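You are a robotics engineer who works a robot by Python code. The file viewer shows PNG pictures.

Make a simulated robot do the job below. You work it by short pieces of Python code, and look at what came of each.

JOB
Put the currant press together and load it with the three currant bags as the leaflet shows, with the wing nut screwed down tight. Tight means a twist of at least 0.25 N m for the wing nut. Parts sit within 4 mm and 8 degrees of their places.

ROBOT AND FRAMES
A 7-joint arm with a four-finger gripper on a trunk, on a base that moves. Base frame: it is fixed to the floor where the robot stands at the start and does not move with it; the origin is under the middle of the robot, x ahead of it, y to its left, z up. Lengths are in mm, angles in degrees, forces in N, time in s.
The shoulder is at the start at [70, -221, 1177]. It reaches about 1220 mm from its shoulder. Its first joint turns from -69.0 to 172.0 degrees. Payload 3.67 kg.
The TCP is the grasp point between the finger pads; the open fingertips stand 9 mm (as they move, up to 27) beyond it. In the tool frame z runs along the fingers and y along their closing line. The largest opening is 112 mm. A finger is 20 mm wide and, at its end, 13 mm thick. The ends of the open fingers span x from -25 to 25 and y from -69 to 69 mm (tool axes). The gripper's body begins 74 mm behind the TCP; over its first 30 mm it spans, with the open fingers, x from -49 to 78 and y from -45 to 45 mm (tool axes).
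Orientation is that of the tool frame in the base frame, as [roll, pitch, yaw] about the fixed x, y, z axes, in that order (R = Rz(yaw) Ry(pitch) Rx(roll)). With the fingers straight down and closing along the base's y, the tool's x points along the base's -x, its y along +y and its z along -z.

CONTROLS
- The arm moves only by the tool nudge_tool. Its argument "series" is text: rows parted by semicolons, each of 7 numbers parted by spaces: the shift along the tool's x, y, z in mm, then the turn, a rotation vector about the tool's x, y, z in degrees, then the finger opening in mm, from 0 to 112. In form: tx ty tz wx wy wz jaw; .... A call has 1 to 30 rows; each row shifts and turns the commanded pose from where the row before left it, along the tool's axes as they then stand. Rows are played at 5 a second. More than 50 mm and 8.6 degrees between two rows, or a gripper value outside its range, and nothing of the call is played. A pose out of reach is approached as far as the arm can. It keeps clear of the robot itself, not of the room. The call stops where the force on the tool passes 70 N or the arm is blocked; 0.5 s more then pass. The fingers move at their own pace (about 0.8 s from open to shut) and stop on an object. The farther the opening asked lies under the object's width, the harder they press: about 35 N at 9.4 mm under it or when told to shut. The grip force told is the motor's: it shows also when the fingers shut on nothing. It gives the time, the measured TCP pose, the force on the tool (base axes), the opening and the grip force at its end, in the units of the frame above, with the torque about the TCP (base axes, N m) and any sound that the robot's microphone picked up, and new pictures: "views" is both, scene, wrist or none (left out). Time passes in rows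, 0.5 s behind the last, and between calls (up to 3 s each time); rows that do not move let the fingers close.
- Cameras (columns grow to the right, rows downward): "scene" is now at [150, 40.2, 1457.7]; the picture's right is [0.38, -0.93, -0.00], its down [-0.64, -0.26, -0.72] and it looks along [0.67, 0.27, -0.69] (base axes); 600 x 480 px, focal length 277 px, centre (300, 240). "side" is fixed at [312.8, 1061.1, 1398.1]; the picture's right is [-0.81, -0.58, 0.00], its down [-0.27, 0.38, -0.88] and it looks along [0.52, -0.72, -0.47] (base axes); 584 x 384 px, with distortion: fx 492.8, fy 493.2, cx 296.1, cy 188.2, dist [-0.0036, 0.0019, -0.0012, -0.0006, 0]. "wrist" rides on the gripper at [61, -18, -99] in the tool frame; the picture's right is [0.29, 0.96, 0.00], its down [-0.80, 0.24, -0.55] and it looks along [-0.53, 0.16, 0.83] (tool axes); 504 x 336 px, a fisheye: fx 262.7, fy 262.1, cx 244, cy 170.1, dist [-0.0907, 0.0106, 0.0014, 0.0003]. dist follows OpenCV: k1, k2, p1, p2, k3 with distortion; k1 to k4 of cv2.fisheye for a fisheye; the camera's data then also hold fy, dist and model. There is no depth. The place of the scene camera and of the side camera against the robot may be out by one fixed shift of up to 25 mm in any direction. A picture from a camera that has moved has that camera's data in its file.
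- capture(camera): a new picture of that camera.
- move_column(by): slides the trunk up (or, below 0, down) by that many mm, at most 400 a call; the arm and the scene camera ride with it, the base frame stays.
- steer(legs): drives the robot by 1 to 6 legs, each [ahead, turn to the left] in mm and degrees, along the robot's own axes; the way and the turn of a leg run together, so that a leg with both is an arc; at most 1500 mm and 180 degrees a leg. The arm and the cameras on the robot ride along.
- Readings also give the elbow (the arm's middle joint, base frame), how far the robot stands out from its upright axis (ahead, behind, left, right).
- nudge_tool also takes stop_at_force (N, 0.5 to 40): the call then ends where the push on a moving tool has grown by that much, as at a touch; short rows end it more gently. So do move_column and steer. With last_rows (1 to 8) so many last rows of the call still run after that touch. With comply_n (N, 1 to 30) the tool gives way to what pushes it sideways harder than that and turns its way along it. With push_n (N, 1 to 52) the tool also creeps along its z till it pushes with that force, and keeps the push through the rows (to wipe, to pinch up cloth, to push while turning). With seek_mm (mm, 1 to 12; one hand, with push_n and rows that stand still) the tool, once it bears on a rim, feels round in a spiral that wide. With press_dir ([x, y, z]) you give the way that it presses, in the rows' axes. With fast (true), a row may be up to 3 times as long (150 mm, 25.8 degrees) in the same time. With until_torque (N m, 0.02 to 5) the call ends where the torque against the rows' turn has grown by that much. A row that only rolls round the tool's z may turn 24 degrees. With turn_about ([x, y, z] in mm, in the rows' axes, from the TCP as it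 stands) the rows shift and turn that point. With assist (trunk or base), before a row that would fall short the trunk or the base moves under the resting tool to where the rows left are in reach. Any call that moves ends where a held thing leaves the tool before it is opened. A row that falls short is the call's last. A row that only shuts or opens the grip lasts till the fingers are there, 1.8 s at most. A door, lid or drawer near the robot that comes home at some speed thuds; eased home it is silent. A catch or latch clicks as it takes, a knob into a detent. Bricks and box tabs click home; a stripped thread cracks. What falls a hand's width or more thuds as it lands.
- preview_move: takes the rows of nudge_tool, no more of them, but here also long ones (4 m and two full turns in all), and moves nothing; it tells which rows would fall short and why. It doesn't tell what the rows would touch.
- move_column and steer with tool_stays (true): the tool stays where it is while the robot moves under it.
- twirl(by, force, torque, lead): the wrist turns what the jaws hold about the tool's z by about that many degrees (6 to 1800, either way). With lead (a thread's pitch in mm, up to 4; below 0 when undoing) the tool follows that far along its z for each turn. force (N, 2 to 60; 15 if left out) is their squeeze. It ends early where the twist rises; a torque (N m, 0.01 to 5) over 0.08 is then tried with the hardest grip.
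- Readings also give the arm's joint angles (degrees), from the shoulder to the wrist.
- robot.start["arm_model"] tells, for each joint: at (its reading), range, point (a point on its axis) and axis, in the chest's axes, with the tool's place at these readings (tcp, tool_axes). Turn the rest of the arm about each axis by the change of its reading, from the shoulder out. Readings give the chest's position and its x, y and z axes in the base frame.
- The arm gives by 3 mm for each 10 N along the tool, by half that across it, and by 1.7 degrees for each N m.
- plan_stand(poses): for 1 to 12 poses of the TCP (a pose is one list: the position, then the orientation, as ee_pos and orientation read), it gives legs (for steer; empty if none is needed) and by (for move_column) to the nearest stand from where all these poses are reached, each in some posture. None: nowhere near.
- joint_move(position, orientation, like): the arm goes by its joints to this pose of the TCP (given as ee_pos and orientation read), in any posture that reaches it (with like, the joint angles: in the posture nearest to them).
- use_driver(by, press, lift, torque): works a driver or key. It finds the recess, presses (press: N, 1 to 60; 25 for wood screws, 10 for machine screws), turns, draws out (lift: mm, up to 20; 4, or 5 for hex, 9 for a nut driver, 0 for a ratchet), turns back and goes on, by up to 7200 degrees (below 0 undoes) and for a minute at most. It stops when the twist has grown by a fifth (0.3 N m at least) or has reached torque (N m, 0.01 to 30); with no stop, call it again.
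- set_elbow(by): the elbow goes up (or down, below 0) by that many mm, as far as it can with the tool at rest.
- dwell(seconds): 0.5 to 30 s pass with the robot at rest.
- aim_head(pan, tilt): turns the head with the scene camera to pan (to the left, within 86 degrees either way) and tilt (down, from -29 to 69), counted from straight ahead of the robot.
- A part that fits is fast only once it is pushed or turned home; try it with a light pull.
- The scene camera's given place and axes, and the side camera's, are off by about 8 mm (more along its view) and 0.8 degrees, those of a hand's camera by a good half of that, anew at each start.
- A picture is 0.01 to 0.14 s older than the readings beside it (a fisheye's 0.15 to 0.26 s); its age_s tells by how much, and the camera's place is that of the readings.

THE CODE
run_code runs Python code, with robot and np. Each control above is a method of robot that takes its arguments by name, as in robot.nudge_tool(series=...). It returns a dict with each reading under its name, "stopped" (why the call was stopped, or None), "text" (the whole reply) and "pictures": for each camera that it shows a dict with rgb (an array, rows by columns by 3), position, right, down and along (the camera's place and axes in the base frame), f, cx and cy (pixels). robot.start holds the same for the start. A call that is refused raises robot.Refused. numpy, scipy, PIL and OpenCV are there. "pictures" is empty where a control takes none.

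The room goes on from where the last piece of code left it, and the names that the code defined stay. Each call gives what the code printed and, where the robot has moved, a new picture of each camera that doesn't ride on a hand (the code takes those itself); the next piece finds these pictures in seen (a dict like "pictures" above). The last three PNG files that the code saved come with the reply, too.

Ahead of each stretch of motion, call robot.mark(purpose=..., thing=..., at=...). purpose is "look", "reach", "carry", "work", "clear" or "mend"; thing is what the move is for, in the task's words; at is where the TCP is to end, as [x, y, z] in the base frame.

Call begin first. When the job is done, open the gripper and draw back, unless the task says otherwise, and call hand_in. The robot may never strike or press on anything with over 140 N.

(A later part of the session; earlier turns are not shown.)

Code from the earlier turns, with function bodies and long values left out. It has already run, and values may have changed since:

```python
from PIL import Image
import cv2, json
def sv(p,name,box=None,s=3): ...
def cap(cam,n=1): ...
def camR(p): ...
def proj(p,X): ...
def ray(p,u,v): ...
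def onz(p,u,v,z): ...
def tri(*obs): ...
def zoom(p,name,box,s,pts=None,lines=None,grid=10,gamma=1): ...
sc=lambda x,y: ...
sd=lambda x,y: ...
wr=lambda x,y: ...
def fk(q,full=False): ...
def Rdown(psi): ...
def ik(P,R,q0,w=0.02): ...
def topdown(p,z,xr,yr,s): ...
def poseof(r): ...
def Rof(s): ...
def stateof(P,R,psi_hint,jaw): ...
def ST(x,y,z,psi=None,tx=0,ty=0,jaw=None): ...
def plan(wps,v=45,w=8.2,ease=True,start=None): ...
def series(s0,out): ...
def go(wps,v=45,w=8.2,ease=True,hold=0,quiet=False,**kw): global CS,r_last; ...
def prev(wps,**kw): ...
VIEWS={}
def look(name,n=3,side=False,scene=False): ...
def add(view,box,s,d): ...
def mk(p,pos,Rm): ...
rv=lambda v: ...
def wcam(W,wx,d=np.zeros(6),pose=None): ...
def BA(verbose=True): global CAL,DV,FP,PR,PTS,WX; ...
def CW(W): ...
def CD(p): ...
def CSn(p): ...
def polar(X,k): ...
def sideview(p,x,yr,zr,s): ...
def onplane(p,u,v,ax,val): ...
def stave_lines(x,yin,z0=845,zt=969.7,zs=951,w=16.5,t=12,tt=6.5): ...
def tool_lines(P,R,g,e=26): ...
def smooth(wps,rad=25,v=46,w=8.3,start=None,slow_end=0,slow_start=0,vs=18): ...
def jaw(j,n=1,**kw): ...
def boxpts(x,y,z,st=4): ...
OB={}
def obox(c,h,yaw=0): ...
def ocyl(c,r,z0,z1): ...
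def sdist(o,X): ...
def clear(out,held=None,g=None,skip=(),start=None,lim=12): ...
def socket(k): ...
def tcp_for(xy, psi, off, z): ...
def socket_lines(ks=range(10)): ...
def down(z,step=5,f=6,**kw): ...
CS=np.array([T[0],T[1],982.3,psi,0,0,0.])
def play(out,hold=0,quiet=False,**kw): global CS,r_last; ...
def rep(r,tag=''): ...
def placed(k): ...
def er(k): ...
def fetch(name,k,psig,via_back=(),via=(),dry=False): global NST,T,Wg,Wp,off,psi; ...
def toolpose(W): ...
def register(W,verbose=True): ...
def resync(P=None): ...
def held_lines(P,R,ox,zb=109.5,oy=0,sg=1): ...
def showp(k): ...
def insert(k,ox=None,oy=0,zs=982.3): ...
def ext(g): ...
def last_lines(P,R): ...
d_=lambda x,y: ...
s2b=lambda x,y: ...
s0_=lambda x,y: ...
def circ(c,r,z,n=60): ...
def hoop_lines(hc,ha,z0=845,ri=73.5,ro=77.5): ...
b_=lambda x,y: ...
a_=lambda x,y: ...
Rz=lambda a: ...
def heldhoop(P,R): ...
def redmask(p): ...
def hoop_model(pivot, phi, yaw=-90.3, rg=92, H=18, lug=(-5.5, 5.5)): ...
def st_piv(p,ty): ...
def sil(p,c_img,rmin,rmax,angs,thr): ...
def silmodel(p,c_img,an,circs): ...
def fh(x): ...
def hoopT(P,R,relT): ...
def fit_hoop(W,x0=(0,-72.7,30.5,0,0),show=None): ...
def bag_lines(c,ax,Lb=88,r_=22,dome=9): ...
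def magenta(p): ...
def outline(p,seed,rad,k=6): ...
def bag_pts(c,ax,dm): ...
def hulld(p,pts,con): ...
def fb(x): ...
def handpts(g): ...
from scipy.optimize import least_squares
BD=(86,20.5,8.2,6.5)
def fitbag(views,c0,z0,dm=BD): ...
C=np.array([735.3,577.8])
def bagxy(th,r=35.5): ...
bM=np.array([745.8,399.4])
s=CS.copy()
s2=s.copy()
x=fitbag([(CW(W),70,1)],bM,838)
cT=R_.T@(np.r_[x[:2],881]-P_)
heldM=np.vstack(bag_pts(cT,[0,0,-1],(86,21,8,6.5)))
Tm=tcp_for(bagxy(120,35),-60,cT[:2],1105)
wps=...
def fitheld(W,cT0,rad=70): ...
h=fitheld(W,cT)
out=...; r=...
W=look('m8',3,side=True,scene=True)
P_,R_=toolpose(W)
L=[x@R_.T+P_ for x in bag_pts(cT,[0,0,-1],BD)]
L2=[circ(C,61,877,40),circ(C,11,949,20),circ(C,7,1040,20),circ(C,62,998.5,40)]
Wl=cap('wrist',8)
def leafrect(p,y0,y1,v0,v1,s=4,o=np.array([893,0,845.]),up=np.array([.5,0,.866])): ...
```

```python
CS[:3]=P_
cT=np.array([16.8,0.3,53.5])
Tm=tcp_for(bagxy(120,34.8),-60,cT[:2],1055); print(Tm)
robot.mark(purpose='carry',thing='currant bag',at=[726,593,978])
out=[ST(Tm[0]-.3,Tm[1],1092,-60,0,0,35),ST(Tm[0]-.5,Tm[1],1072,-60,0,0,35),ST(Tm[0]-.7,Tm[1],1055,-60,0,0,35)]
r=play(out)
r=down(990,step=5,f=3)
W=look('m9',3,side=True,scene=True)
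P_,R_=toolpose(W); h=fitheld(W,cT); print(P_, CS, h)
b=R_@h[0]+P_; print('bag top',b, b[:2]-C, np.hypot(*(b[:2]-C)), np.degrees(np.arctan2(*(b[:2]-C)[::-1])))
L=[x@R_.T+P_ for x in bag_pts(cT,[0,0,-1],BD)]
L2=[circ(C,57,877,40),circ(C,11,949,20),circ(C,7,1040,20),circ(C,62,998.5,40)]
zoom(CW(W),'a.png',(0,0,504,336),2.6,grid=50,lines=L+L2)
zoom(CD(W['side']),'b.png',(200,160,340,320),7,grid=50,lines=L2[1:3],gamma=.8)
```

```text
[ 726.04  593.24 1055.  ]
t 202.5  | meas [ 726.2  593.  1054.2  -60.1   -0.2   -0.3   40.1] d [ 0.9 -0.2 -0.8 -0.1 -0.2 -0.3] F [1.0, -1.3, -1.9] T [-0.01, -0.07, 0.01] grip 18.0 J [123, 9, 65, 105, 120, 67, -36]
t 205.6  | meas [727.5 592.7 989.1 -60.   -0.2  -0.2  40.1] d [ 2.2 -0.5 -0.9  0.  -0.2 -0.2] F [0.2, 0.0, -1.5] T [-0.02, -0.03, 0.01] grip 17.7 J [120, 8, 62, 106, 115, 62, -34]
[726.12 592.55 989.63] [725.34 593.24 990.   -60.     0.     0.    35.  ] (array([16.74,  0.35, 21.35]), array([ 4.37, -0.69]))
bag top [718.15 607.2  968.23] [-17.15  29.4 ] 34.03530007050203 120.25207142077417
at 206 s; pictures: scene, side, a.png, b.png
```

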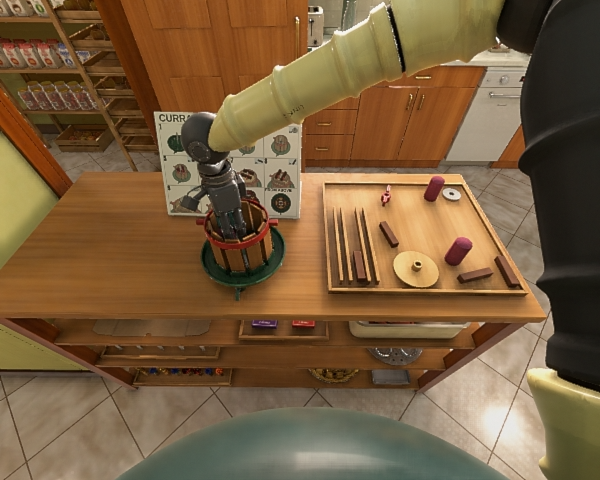

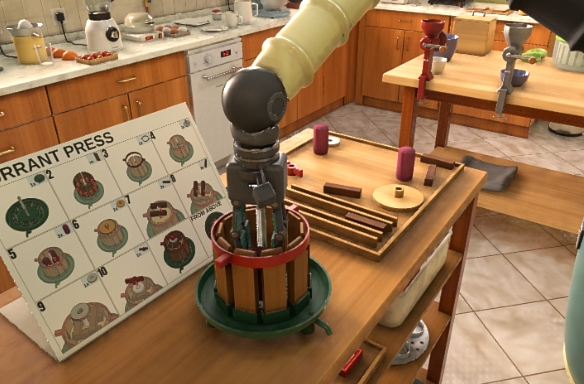

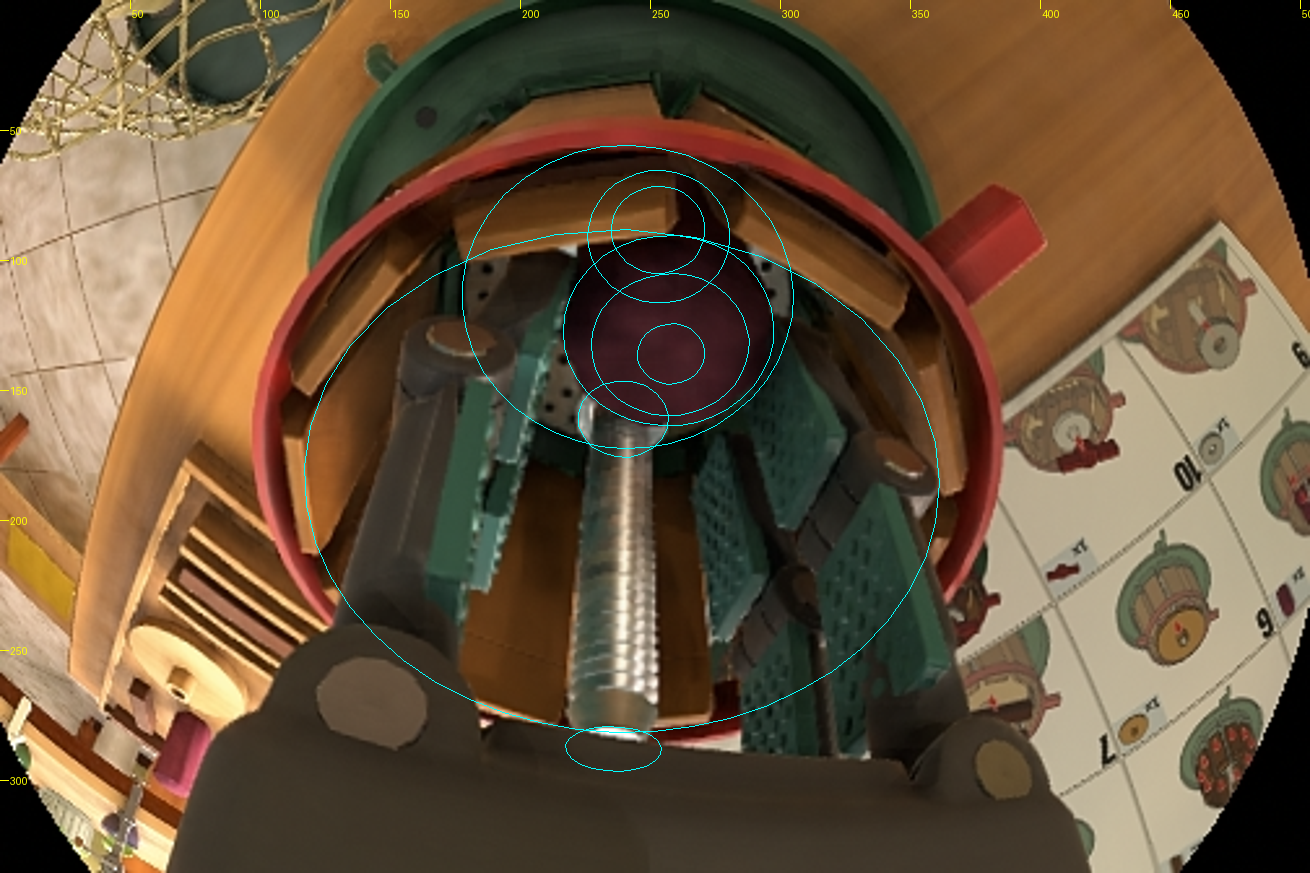

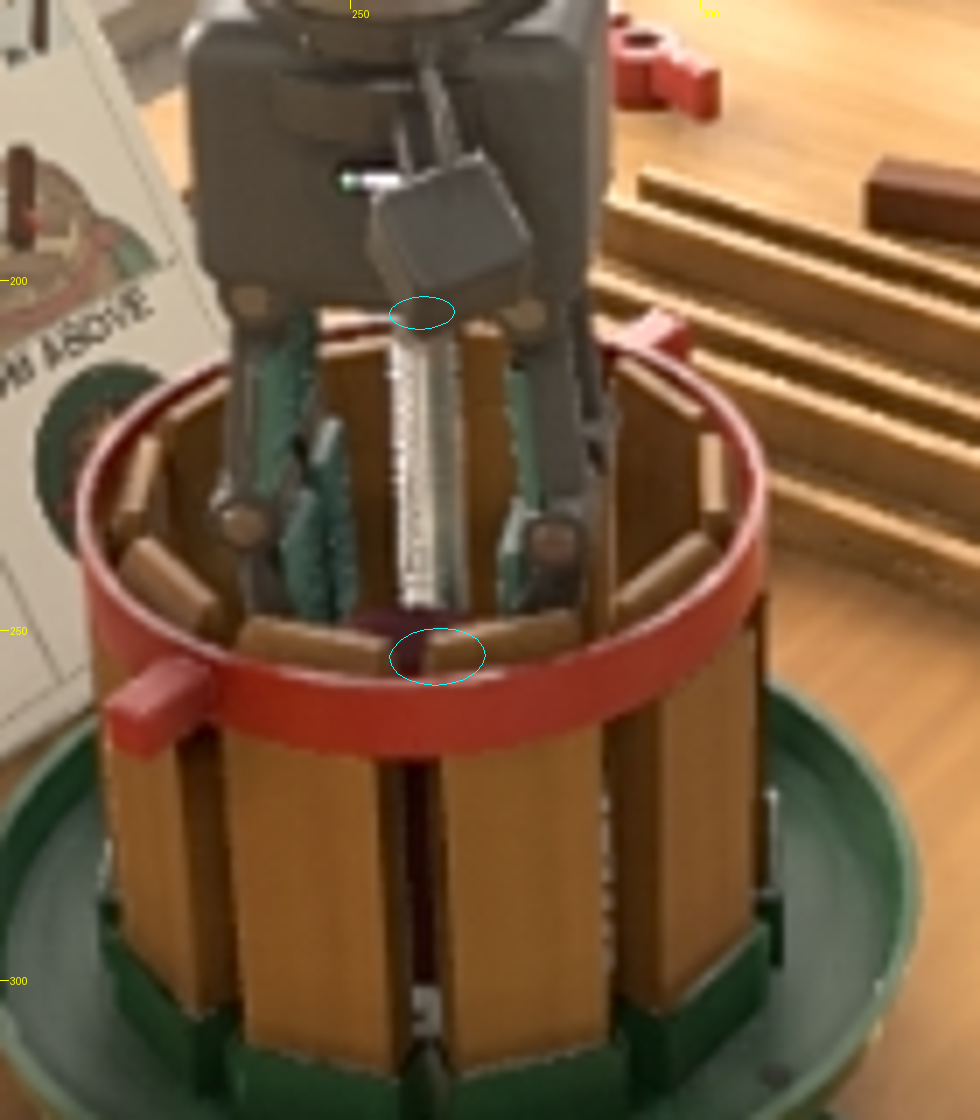

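```python
CS[:3]=P_
out=[ST(P_[0]-.7,P_[1]+.6,z,-60,0,0,35) for z in np.arange(986,969,-3.)]
r=play(out,stop_at_force=2.5)
W=look('m10',3,side=True)
P_,R_=toolpose(W); print(P_, CS)
L=[x@R_.T+P_ for x in bag_pts(cT,[0,0,-1],BD)]
zoom(CW(W),'a.png',(80,20,400,300),4,grid=50,lines=L[2:],gamma=.7)
zoom(CD(W['side']),'b.png',(200,160,340,320),7,grid=50,gamma=.7)
```

```text
t 207.1  | meas [724.6 592.9 972.3 -60.   -0.2  -0.2  40.1] d [-0.8 -0.3  1.3  0.  -0.2 -0.2] F [-0.2, -0.3, -0.2] T [-0.01, -0.01, 0.02] grip 18.6 J [119, 7, 61, 106, 114, 61, -34]
[724.87 593.06 972.53] [725.42 593.15 971.   -60.     0.     0.    35.  ]
at 207 s; pictures: scene, side, a.png, b.png
```

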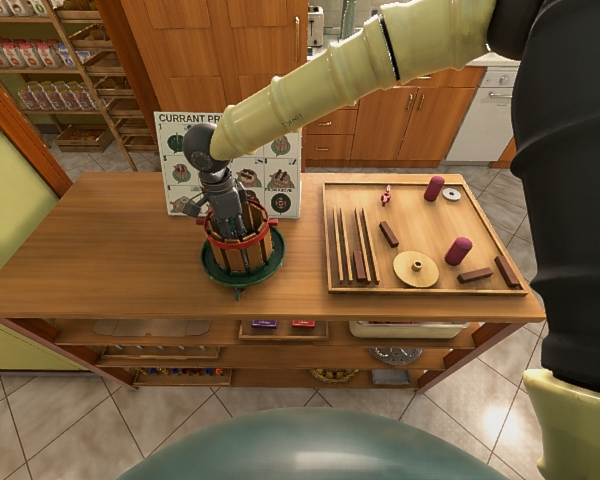

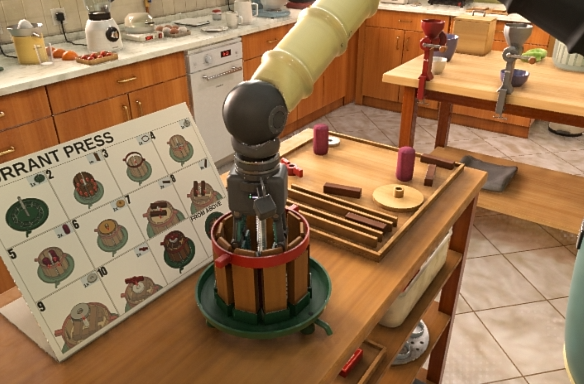

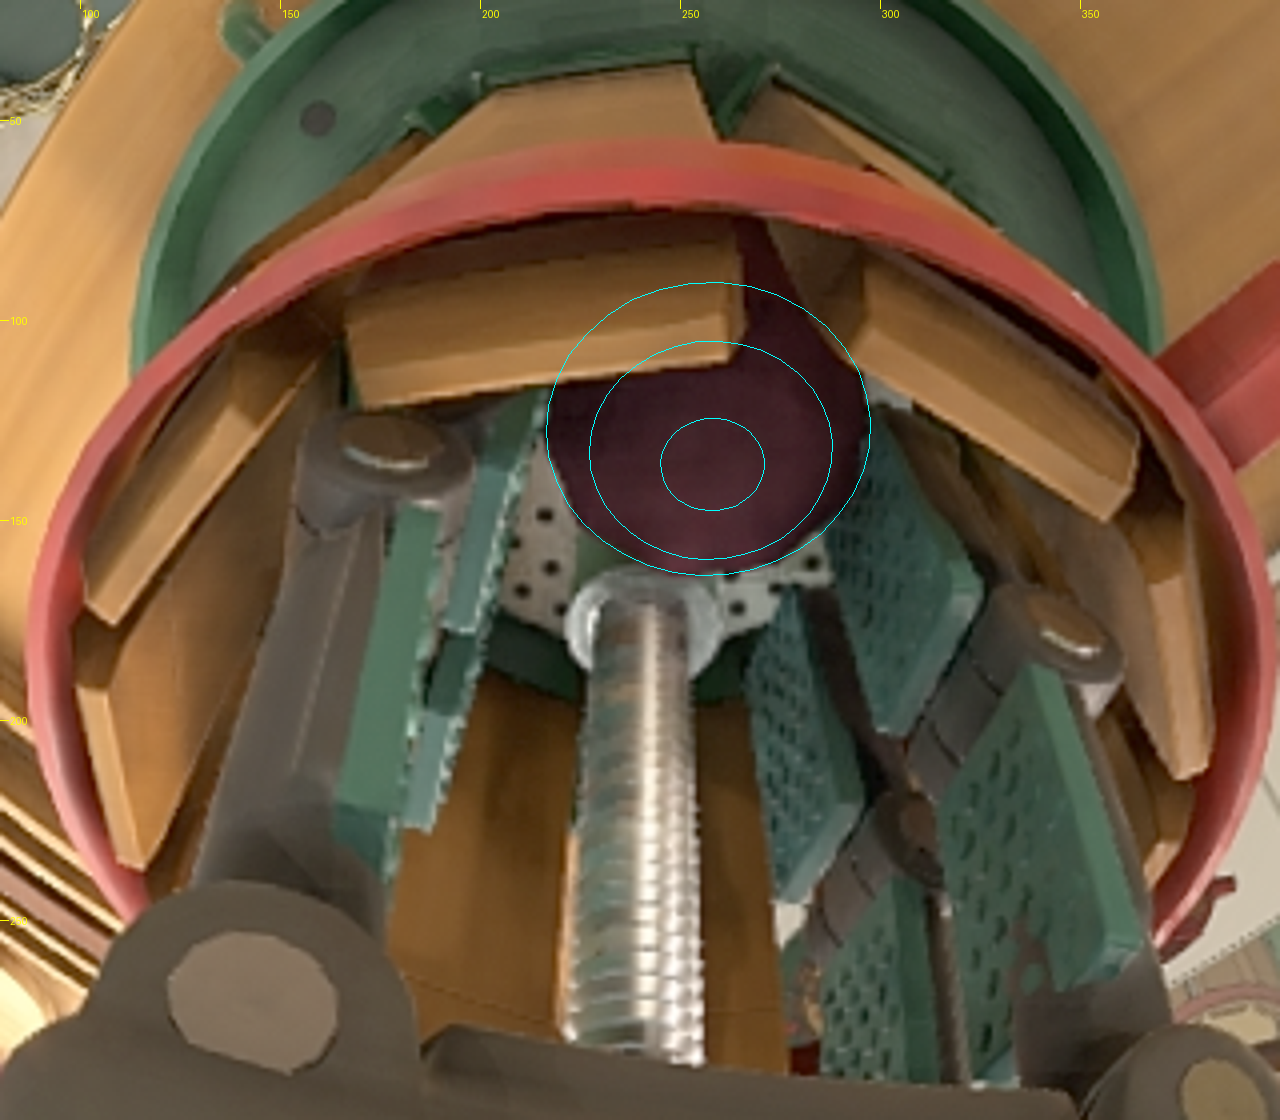

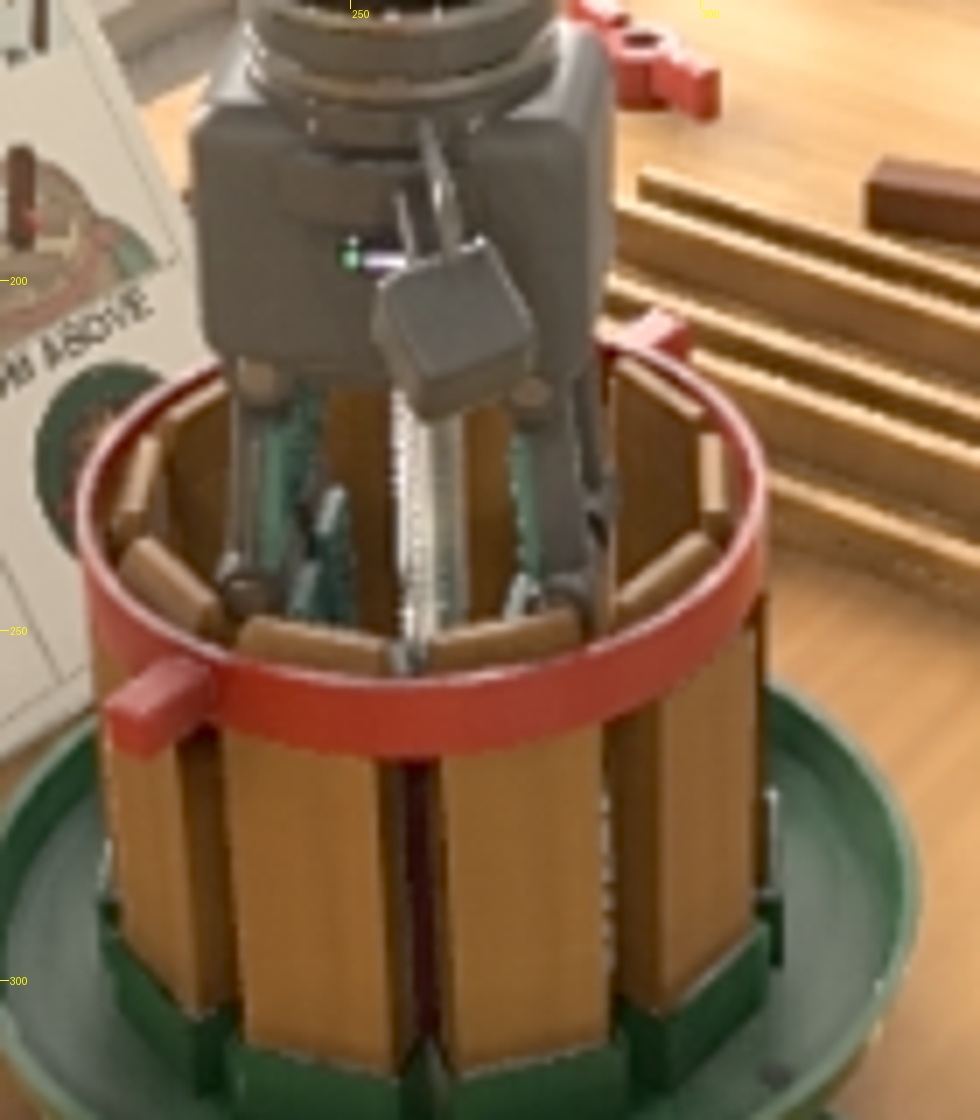

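```python
robot.mark(purpose='clear',thing='currant bag',at=[726,593,1080])
CS[:3]=P_
r=jaw(46,1)
OB['bag1']=ocyl(bagxy(120,34.7),21,877,963)
bN=np.array([741.3,7.5]); GN=tcp_for(bN,-120,(-17,0),845.5+96.1+2)
x0,y0=P_[0]+1,P_[1]-1
wps=[ST(x0,y0,1110,-60,0,0,46),ST(735,440,1110,-78,0,0,52),ST(GN[0],GN[1]+40,1030,-118,0,0,58),ST(GN[0],GN[1],GN[2]+32,-120,0,0,58)]
out=smooth(wps,rad=26,slow_start=15)
clear(out,skip=('bag1',),lim=10)
robot.mark(purpose='reach',thing='currant bag',at=GN.round().tolist())
r=play(out,hold=1)
W=look('n0',3,side=True,scene=True)
P_,R_=toolpose(W); print(P_, CS)
x=fitbag([(CW(W),60,1)],bN,845.5); print(x, R_.T@(np.r_[x[:2],0]-P_))
print(fitbag([(CW(W),60,1),(CD(W['side']),30,1),(CSn(W['scene']),25,1)],bN,845.5))
zoom(CW(W),'a.png',(0,0,504,336),2.6,grid=50,lines=bag_pts(np.r_[x[:2],845.5+43],[0,0,1],BD))
L=bag_pts(np.r_[bagxy(120,34.7),877+43],[0,0,1],BD)
zoom(CSn(W['scene']),'b.png',(195,185,290,290),9,grid=50,lines=L[2:],gamma=.7)
zoom(CD(W['side']),'c.png',(200,180,340,330),7,grid=50,lines=L[2:],gamma=.7)
```

```text
t 208.2  | meas [724.5 594.1 972.  -60.   -0.3  -0.1  45.7] d [-0.4  1.  -0.5  0.  -0.3 -0.1] F [0.0, 0.1, 0.9] T [-0.02, -0.07, 0.02] grip 0.1 J [119, 7, 61, 106, 114, 61, -33]
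rows 18 close: {('hand', 'S2'): (-0.4, 0), ('hand', 'S5'): (-0.4, 0), ('hand', 'S4'): (4.0, 0), ('hand', 'hoop'): (8.6, 0)}
t 213.0  | meas [ 751.2   21.9  975.3 -119.9   -0.3    0.3   58.1] d [ 1.4 -0.3 -0.3  0.1 -0.3  0.3] F [-0.1, -0.9, -0.3] T [0.01, 0.02, -0.01] grip 0.1 J [140, 64, 32, 119, 102, 71, -16]
[750.54  21.5  974.37] [ 749.8    22.22  975.6  -120.      0.      0.     58.  ]
[739.86   7.57  84.92  20.89] [-19.68  -6.47 974.3 ]
[739.89   7.65  85.14  20.83]
at 213 s; pictures: scene, side, a.png, b.png, c.png
```

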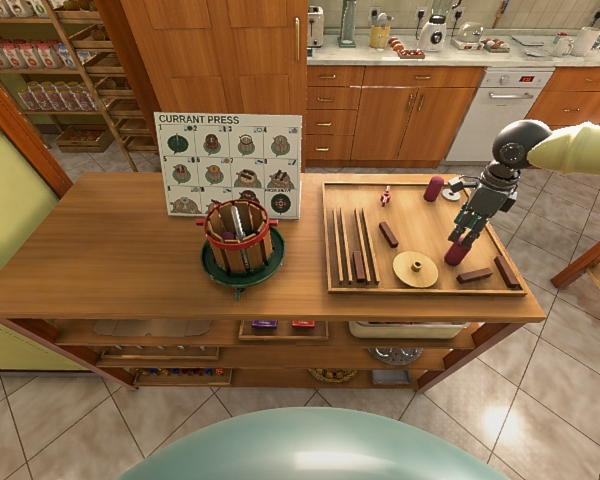

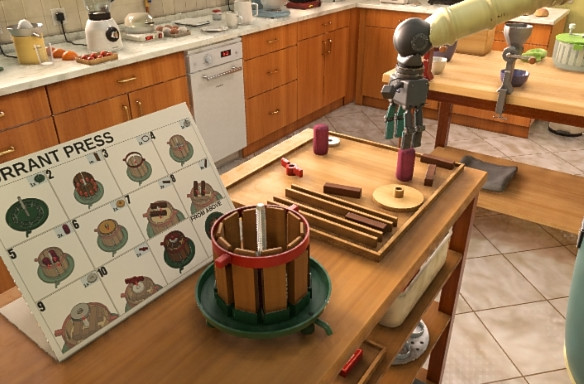

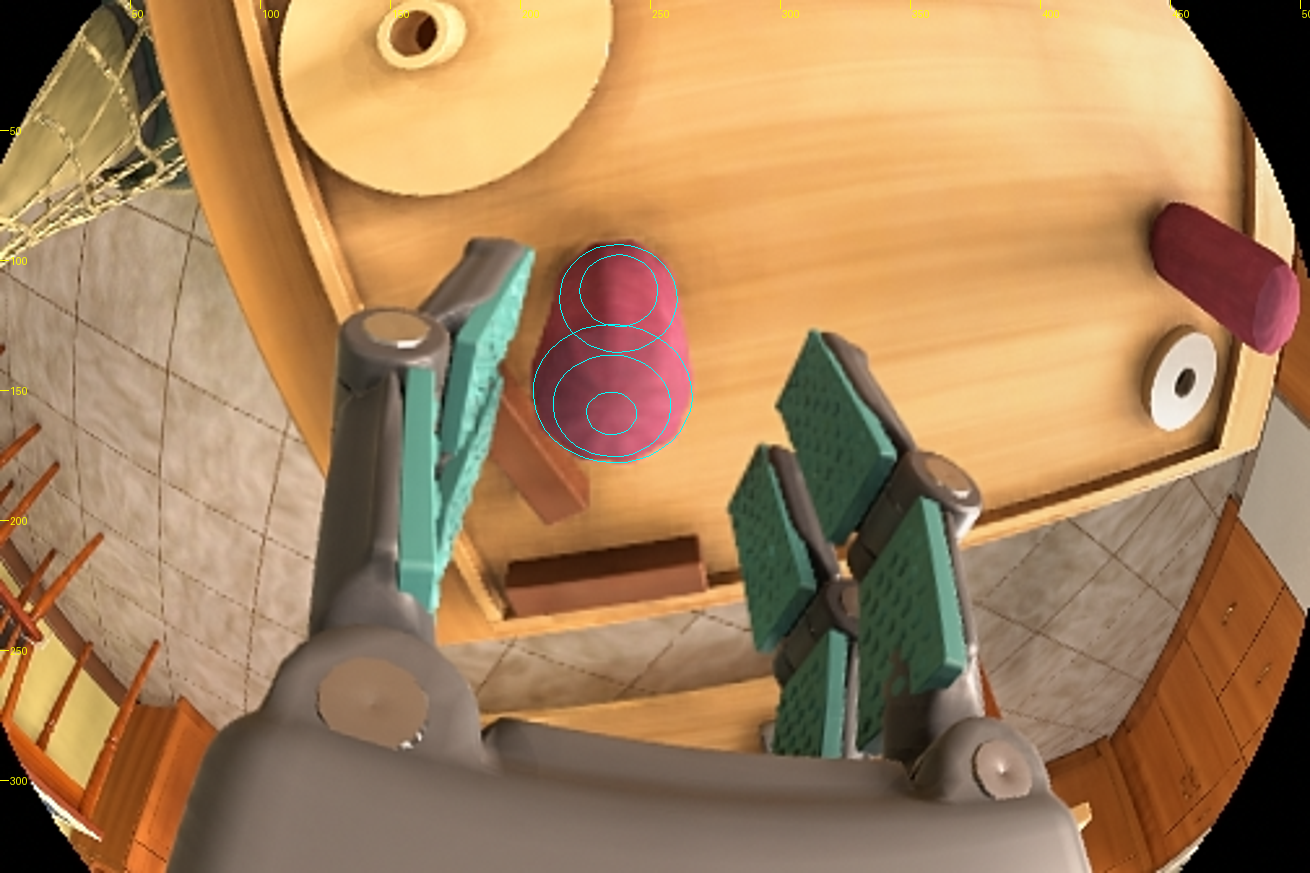

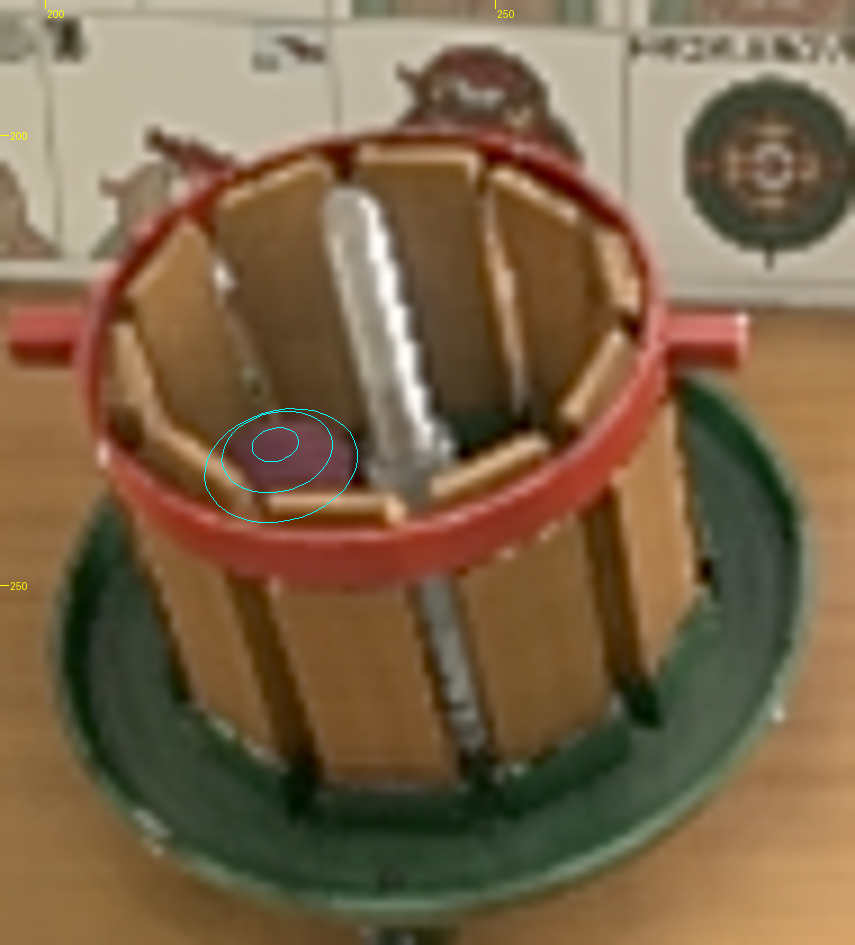

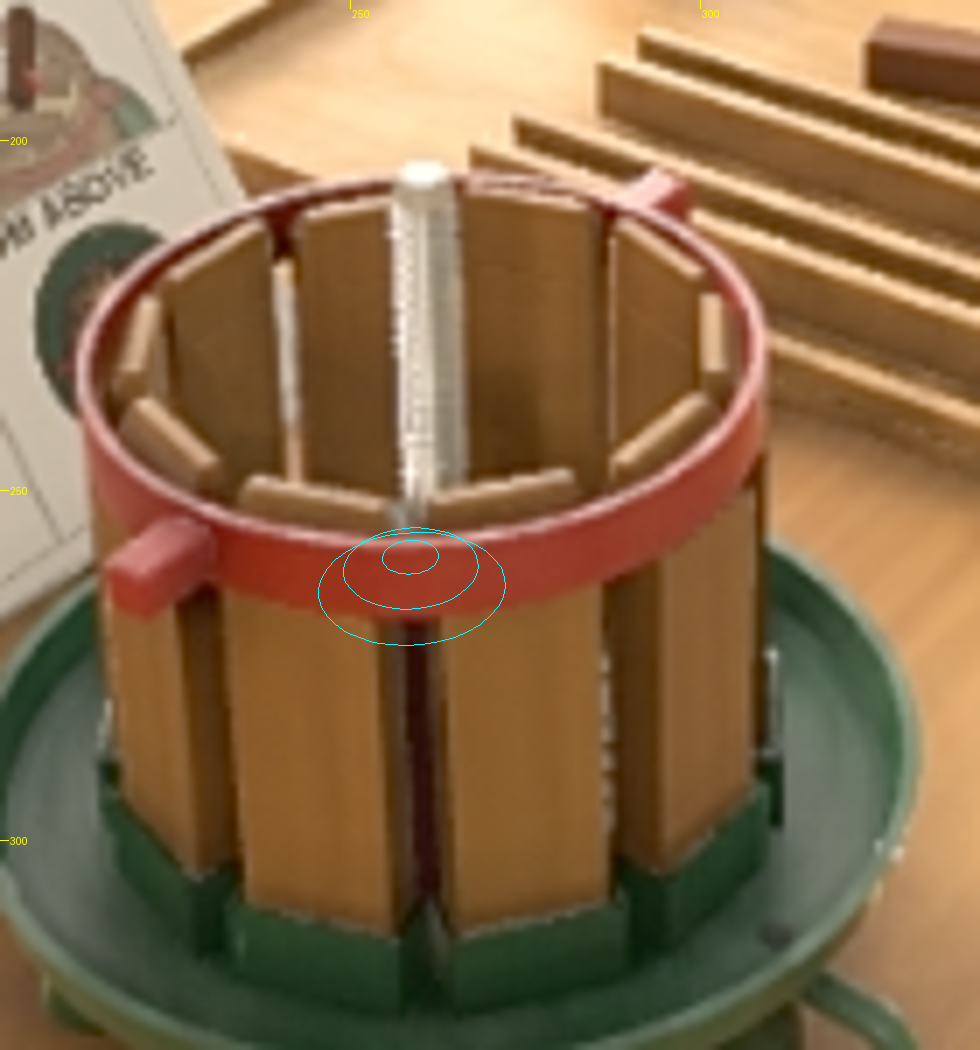

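```python
CS[:3]=P_
bN=np.array([739.9,7.6]); GN=tcp_for(bN,-120,(-17,0),942.5)
OB.pop('bagN')
out=[ST(GN[0]-.3,GN[1],962,-120,0,0,56),ST(GN[0]-.5,GN[1],950,-120,0,0,54),ST(GN[0]-.6,GN[1],GN[2],-120,0,0,50),ST(GN[0]-.6,GN[1],GN[2],-120,0,0,35),ST(GN[0]-.6,GN[1],GN[2],-120,0,0,35)]
r=play(out)
W=look('n1',3); P_,R_=toolpose(W); print(P_)
x=fitbag([(CW(W),60,1)],bN,845); print(x)
cT=R_.T@(np.r_[x[:2],888]-P_); print(cT, fitheld(W,cT,60))
zoom(CW(W),'a.png',(100,50,400,280),4,grid=50,lines=bag_pts(np.r_[x[:2],845+43],[0,0,1],BD))
CS[:3]=P_
robot.mark(purpose='carry',thing='currant bag',at=[727,563,986])
r=play([CS+[0,0,10,0,0,0,0],CS+[0,2,30,0,0,0,0]],hold=1)
W=look('n2',3); h=fitheld(W,cT,60); print(h); P_,R_=toolpose(W)
zoom(CW(W),'b.png',(100,50,400,280),4,grid=50,lines=[q@R_.T+P_ for q in bag_pts(cT,[0,0,-1],BD)])
```

```text
t 215.1  | meas [ 749.1   25.3  943.3 -119.9   -0.2    0.3   40.7] d [ 1.3  3.   0.8  0.1 -0.2  0.3] F [-0.5, 1.1, 2.5] T [0.07, 0.01, 0.01] grip 18.1 J [137, 64, 31, 119, 100, 68, -15]
[749.    24.99 943.08]
[739.08   2.54  79.07  21.84]
[-24.54   2.45  55.02] (array([-17.99,   0.74,  20.88]), array([ 2.78, -0.86]))
t 216.2  | meas [ 749.    26.1  971.5 -119.9   -0.2    0.3   40.7] d [ 0.  -0.9 -1.6  0.1 -0.2  0.3] F [0.7, -0.5, -2.0] T [0.0, -0.01, 0.01] grip 18.2 J [140, 64, 31, 119, 102, 70, -16]
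(array([-17.75,   0.6 ,  20.31]), array([ 3.09, -0.95]))
at 216 s; pictures: scene, side, a.png, b.png
```

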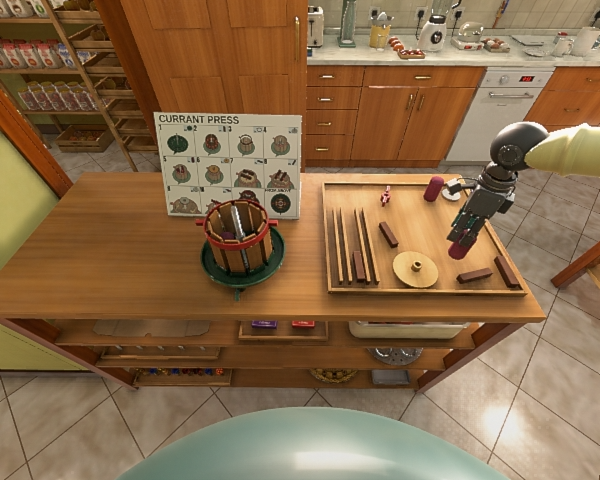

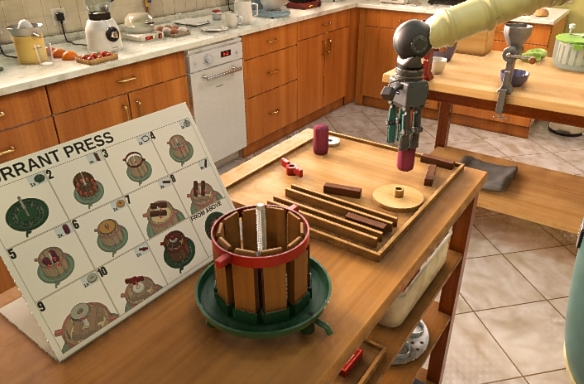

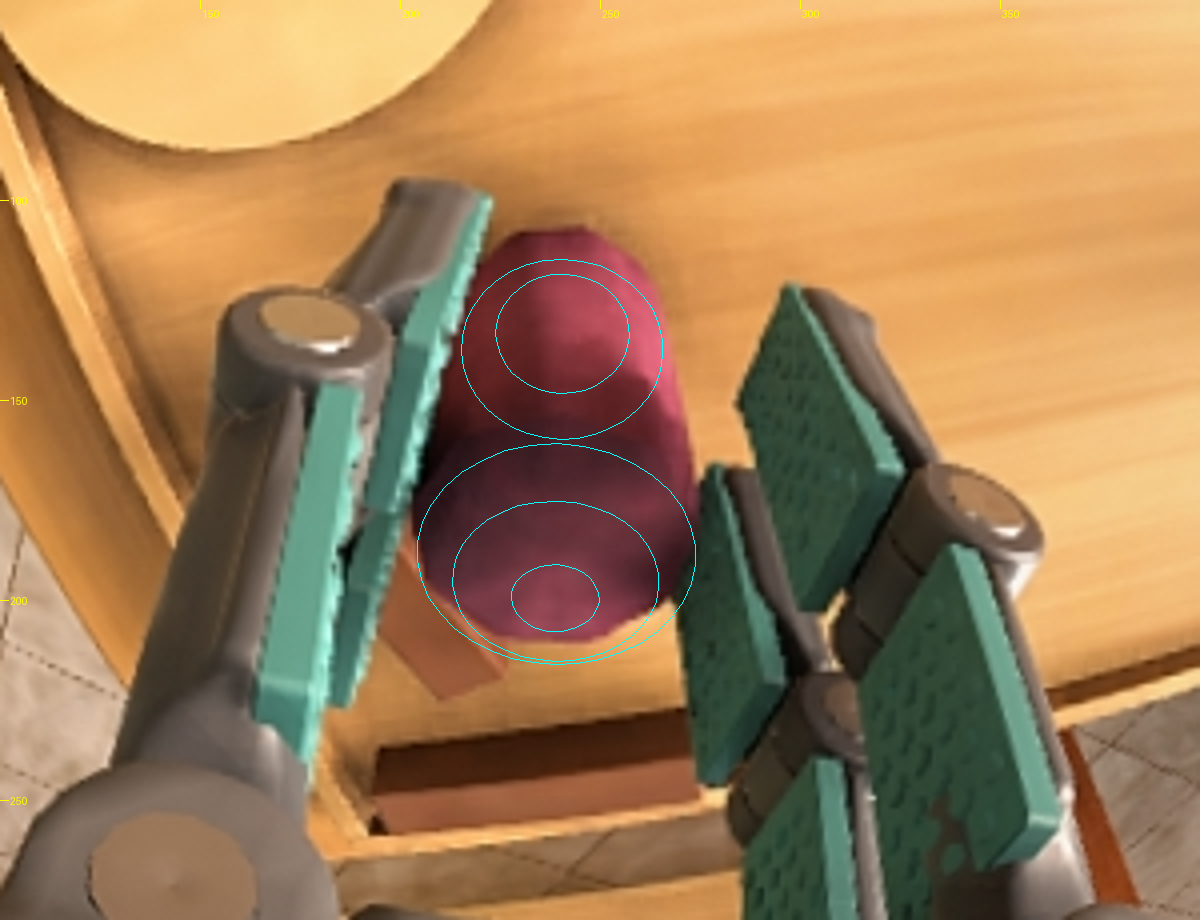

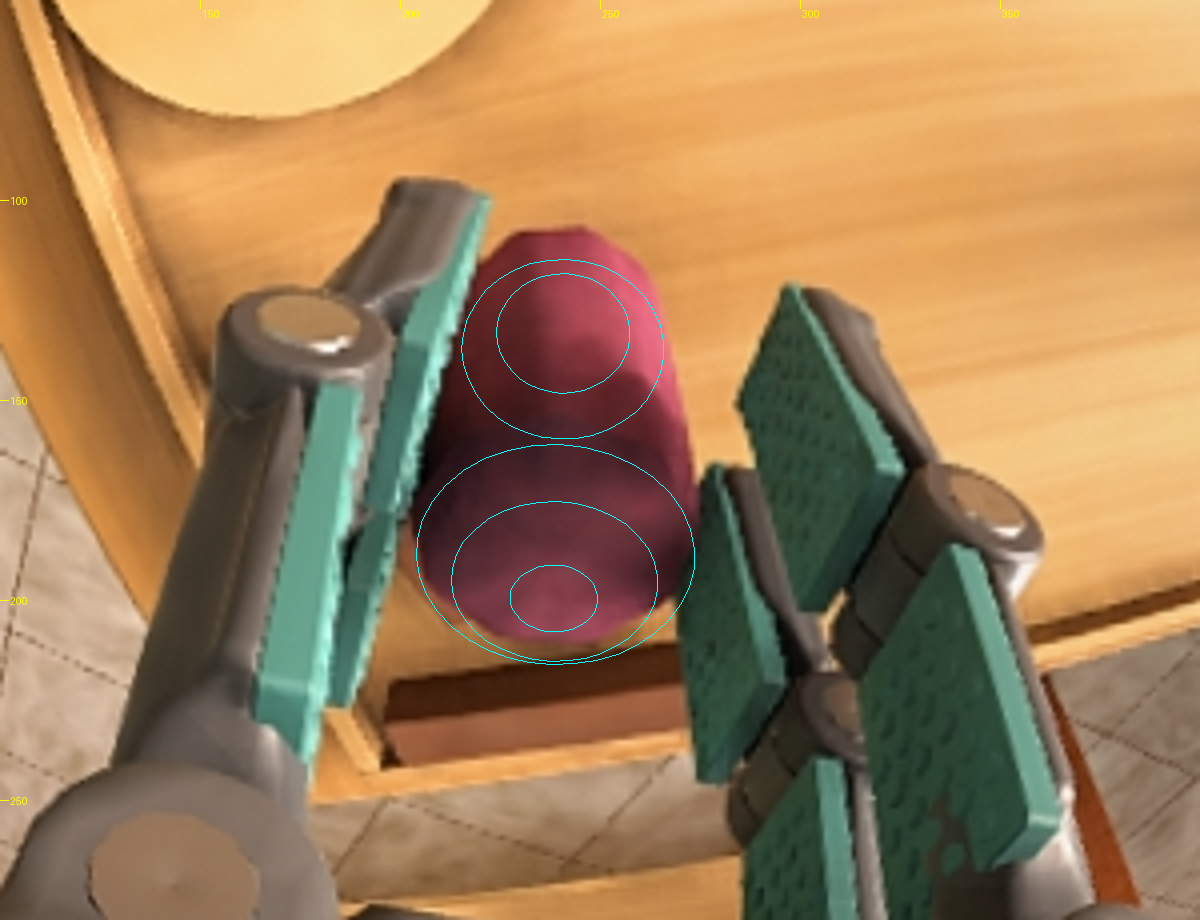

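```python
CS[:3]=P_
cT=np.array([-19,0.6,54.]); heldM=np.vstack(bag_pts(cT,[0,0,-1],(86,21,8,6.5)))
Tm=tcp_for(bagxy(240,35),-120,cT[:2],1106); print(Tm)
wps=[ST(747,60,1020,-120,0,0,35),ST(728,410,1125,-120,0,0,35),ST(*(Tm+[-2,-6,16]),-120,0,0,35),ST(*Tm,-120,0,0,35)]
out=smooth(wps,rad=22); clear(out,held=heldM,g=42,lim=15)
r=play(out,hold=1)
W=look('n3',4,side=True,scene=True)
P_,R_=toolpose(W); h=fitheld(W,cT,60); print(P_,h)
def fitheld3(W,cT0,use=(0,1,2),rads=(60,45,22)):
    P,R=toolpose(W); ps=[CW(W),CD(W['side']),CSn(W['scene'])]; c=R@cT0+P
    cons=[(ps[i],outline(ps[i],proj(ps[i],[c+[0,0,(30,-10,-25)[i]]])[0],rads[i])) for i in use]
    def mk(x):
        ax=np.array([x[3],x[4],-1.]); ax/=np.linalg.norm(ax); return [q@R.T+P for q in bag_pts(x[:3]-ax*33,ax,BD)]
    def res(x): return np.concatenate([hulld(p,mk(x),con) for p,con in cons]+[[(x[2]-(cT0[2]-33))*.3]])
    f=least_squares(res,np.r_[cT0-[0,0,33],0,0],loss='cauchy',f_scale=.5).x
    return f[:3],np.degrees(f[3:]),mk(f)
h=fitheld3(W,cT); print(h[:2]); L=h[2]
print('bottom',L[0][:-1].mean(0)[:2]-C,'top',L[-1][:-1].mean(0)[:2]-C,bagxy(240,35)-C)
L2=[circ(C,11,949,20),circ(C,7,1040,20),circ(C,62,998.5,40)]
zoom(CW(W),'a.png',(100,20,400,280),4,grid=50,lines=L+L2+bag_pts(np.r_[bagxy(120,34.7),876+43],[0,0,1],BD)[2:])
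zoom(CD(W['side']),'b.png',(220,140,330,260),9,grid=50,lines=L+L2[1:2],gamma=.8)
zoom(CSn(W['scene']),'c.png',(200,170,280,260),11,grid=50,lines=L+L2[1:2],gamma=.8)
```

```text
[ 726.78  564.24 1106.  ]
rows 15 close: {('held', 'spindle'): (6.6, 14)}
t 219.8  | meas [ 725.6  563.4 1106.9 -119.9   -0.3    0.4   40.7] d [-1.2 -0.8  0.9  0.1 -0.3  0.4] F [0.4, 0.0, -1.4] T [0.04, -0.02, -0.04] grip 18.0 J [132, 10, 61, 106, 128, 64, 17]
[ 725.02  564.13 1106.06] (array([-17.9 ,   0.97,  20.  ]), array([ 1.03, -0.3 ]))
(array([-20.32,   1.14,  22.02]), array([-1.09, -0.17]))
bottom [-18.09 -30.59] top [-19.51 -31.98] [-17.5  -30.31]
at 220 s; pictures: scene, side, a.png, b.png, c.png
```

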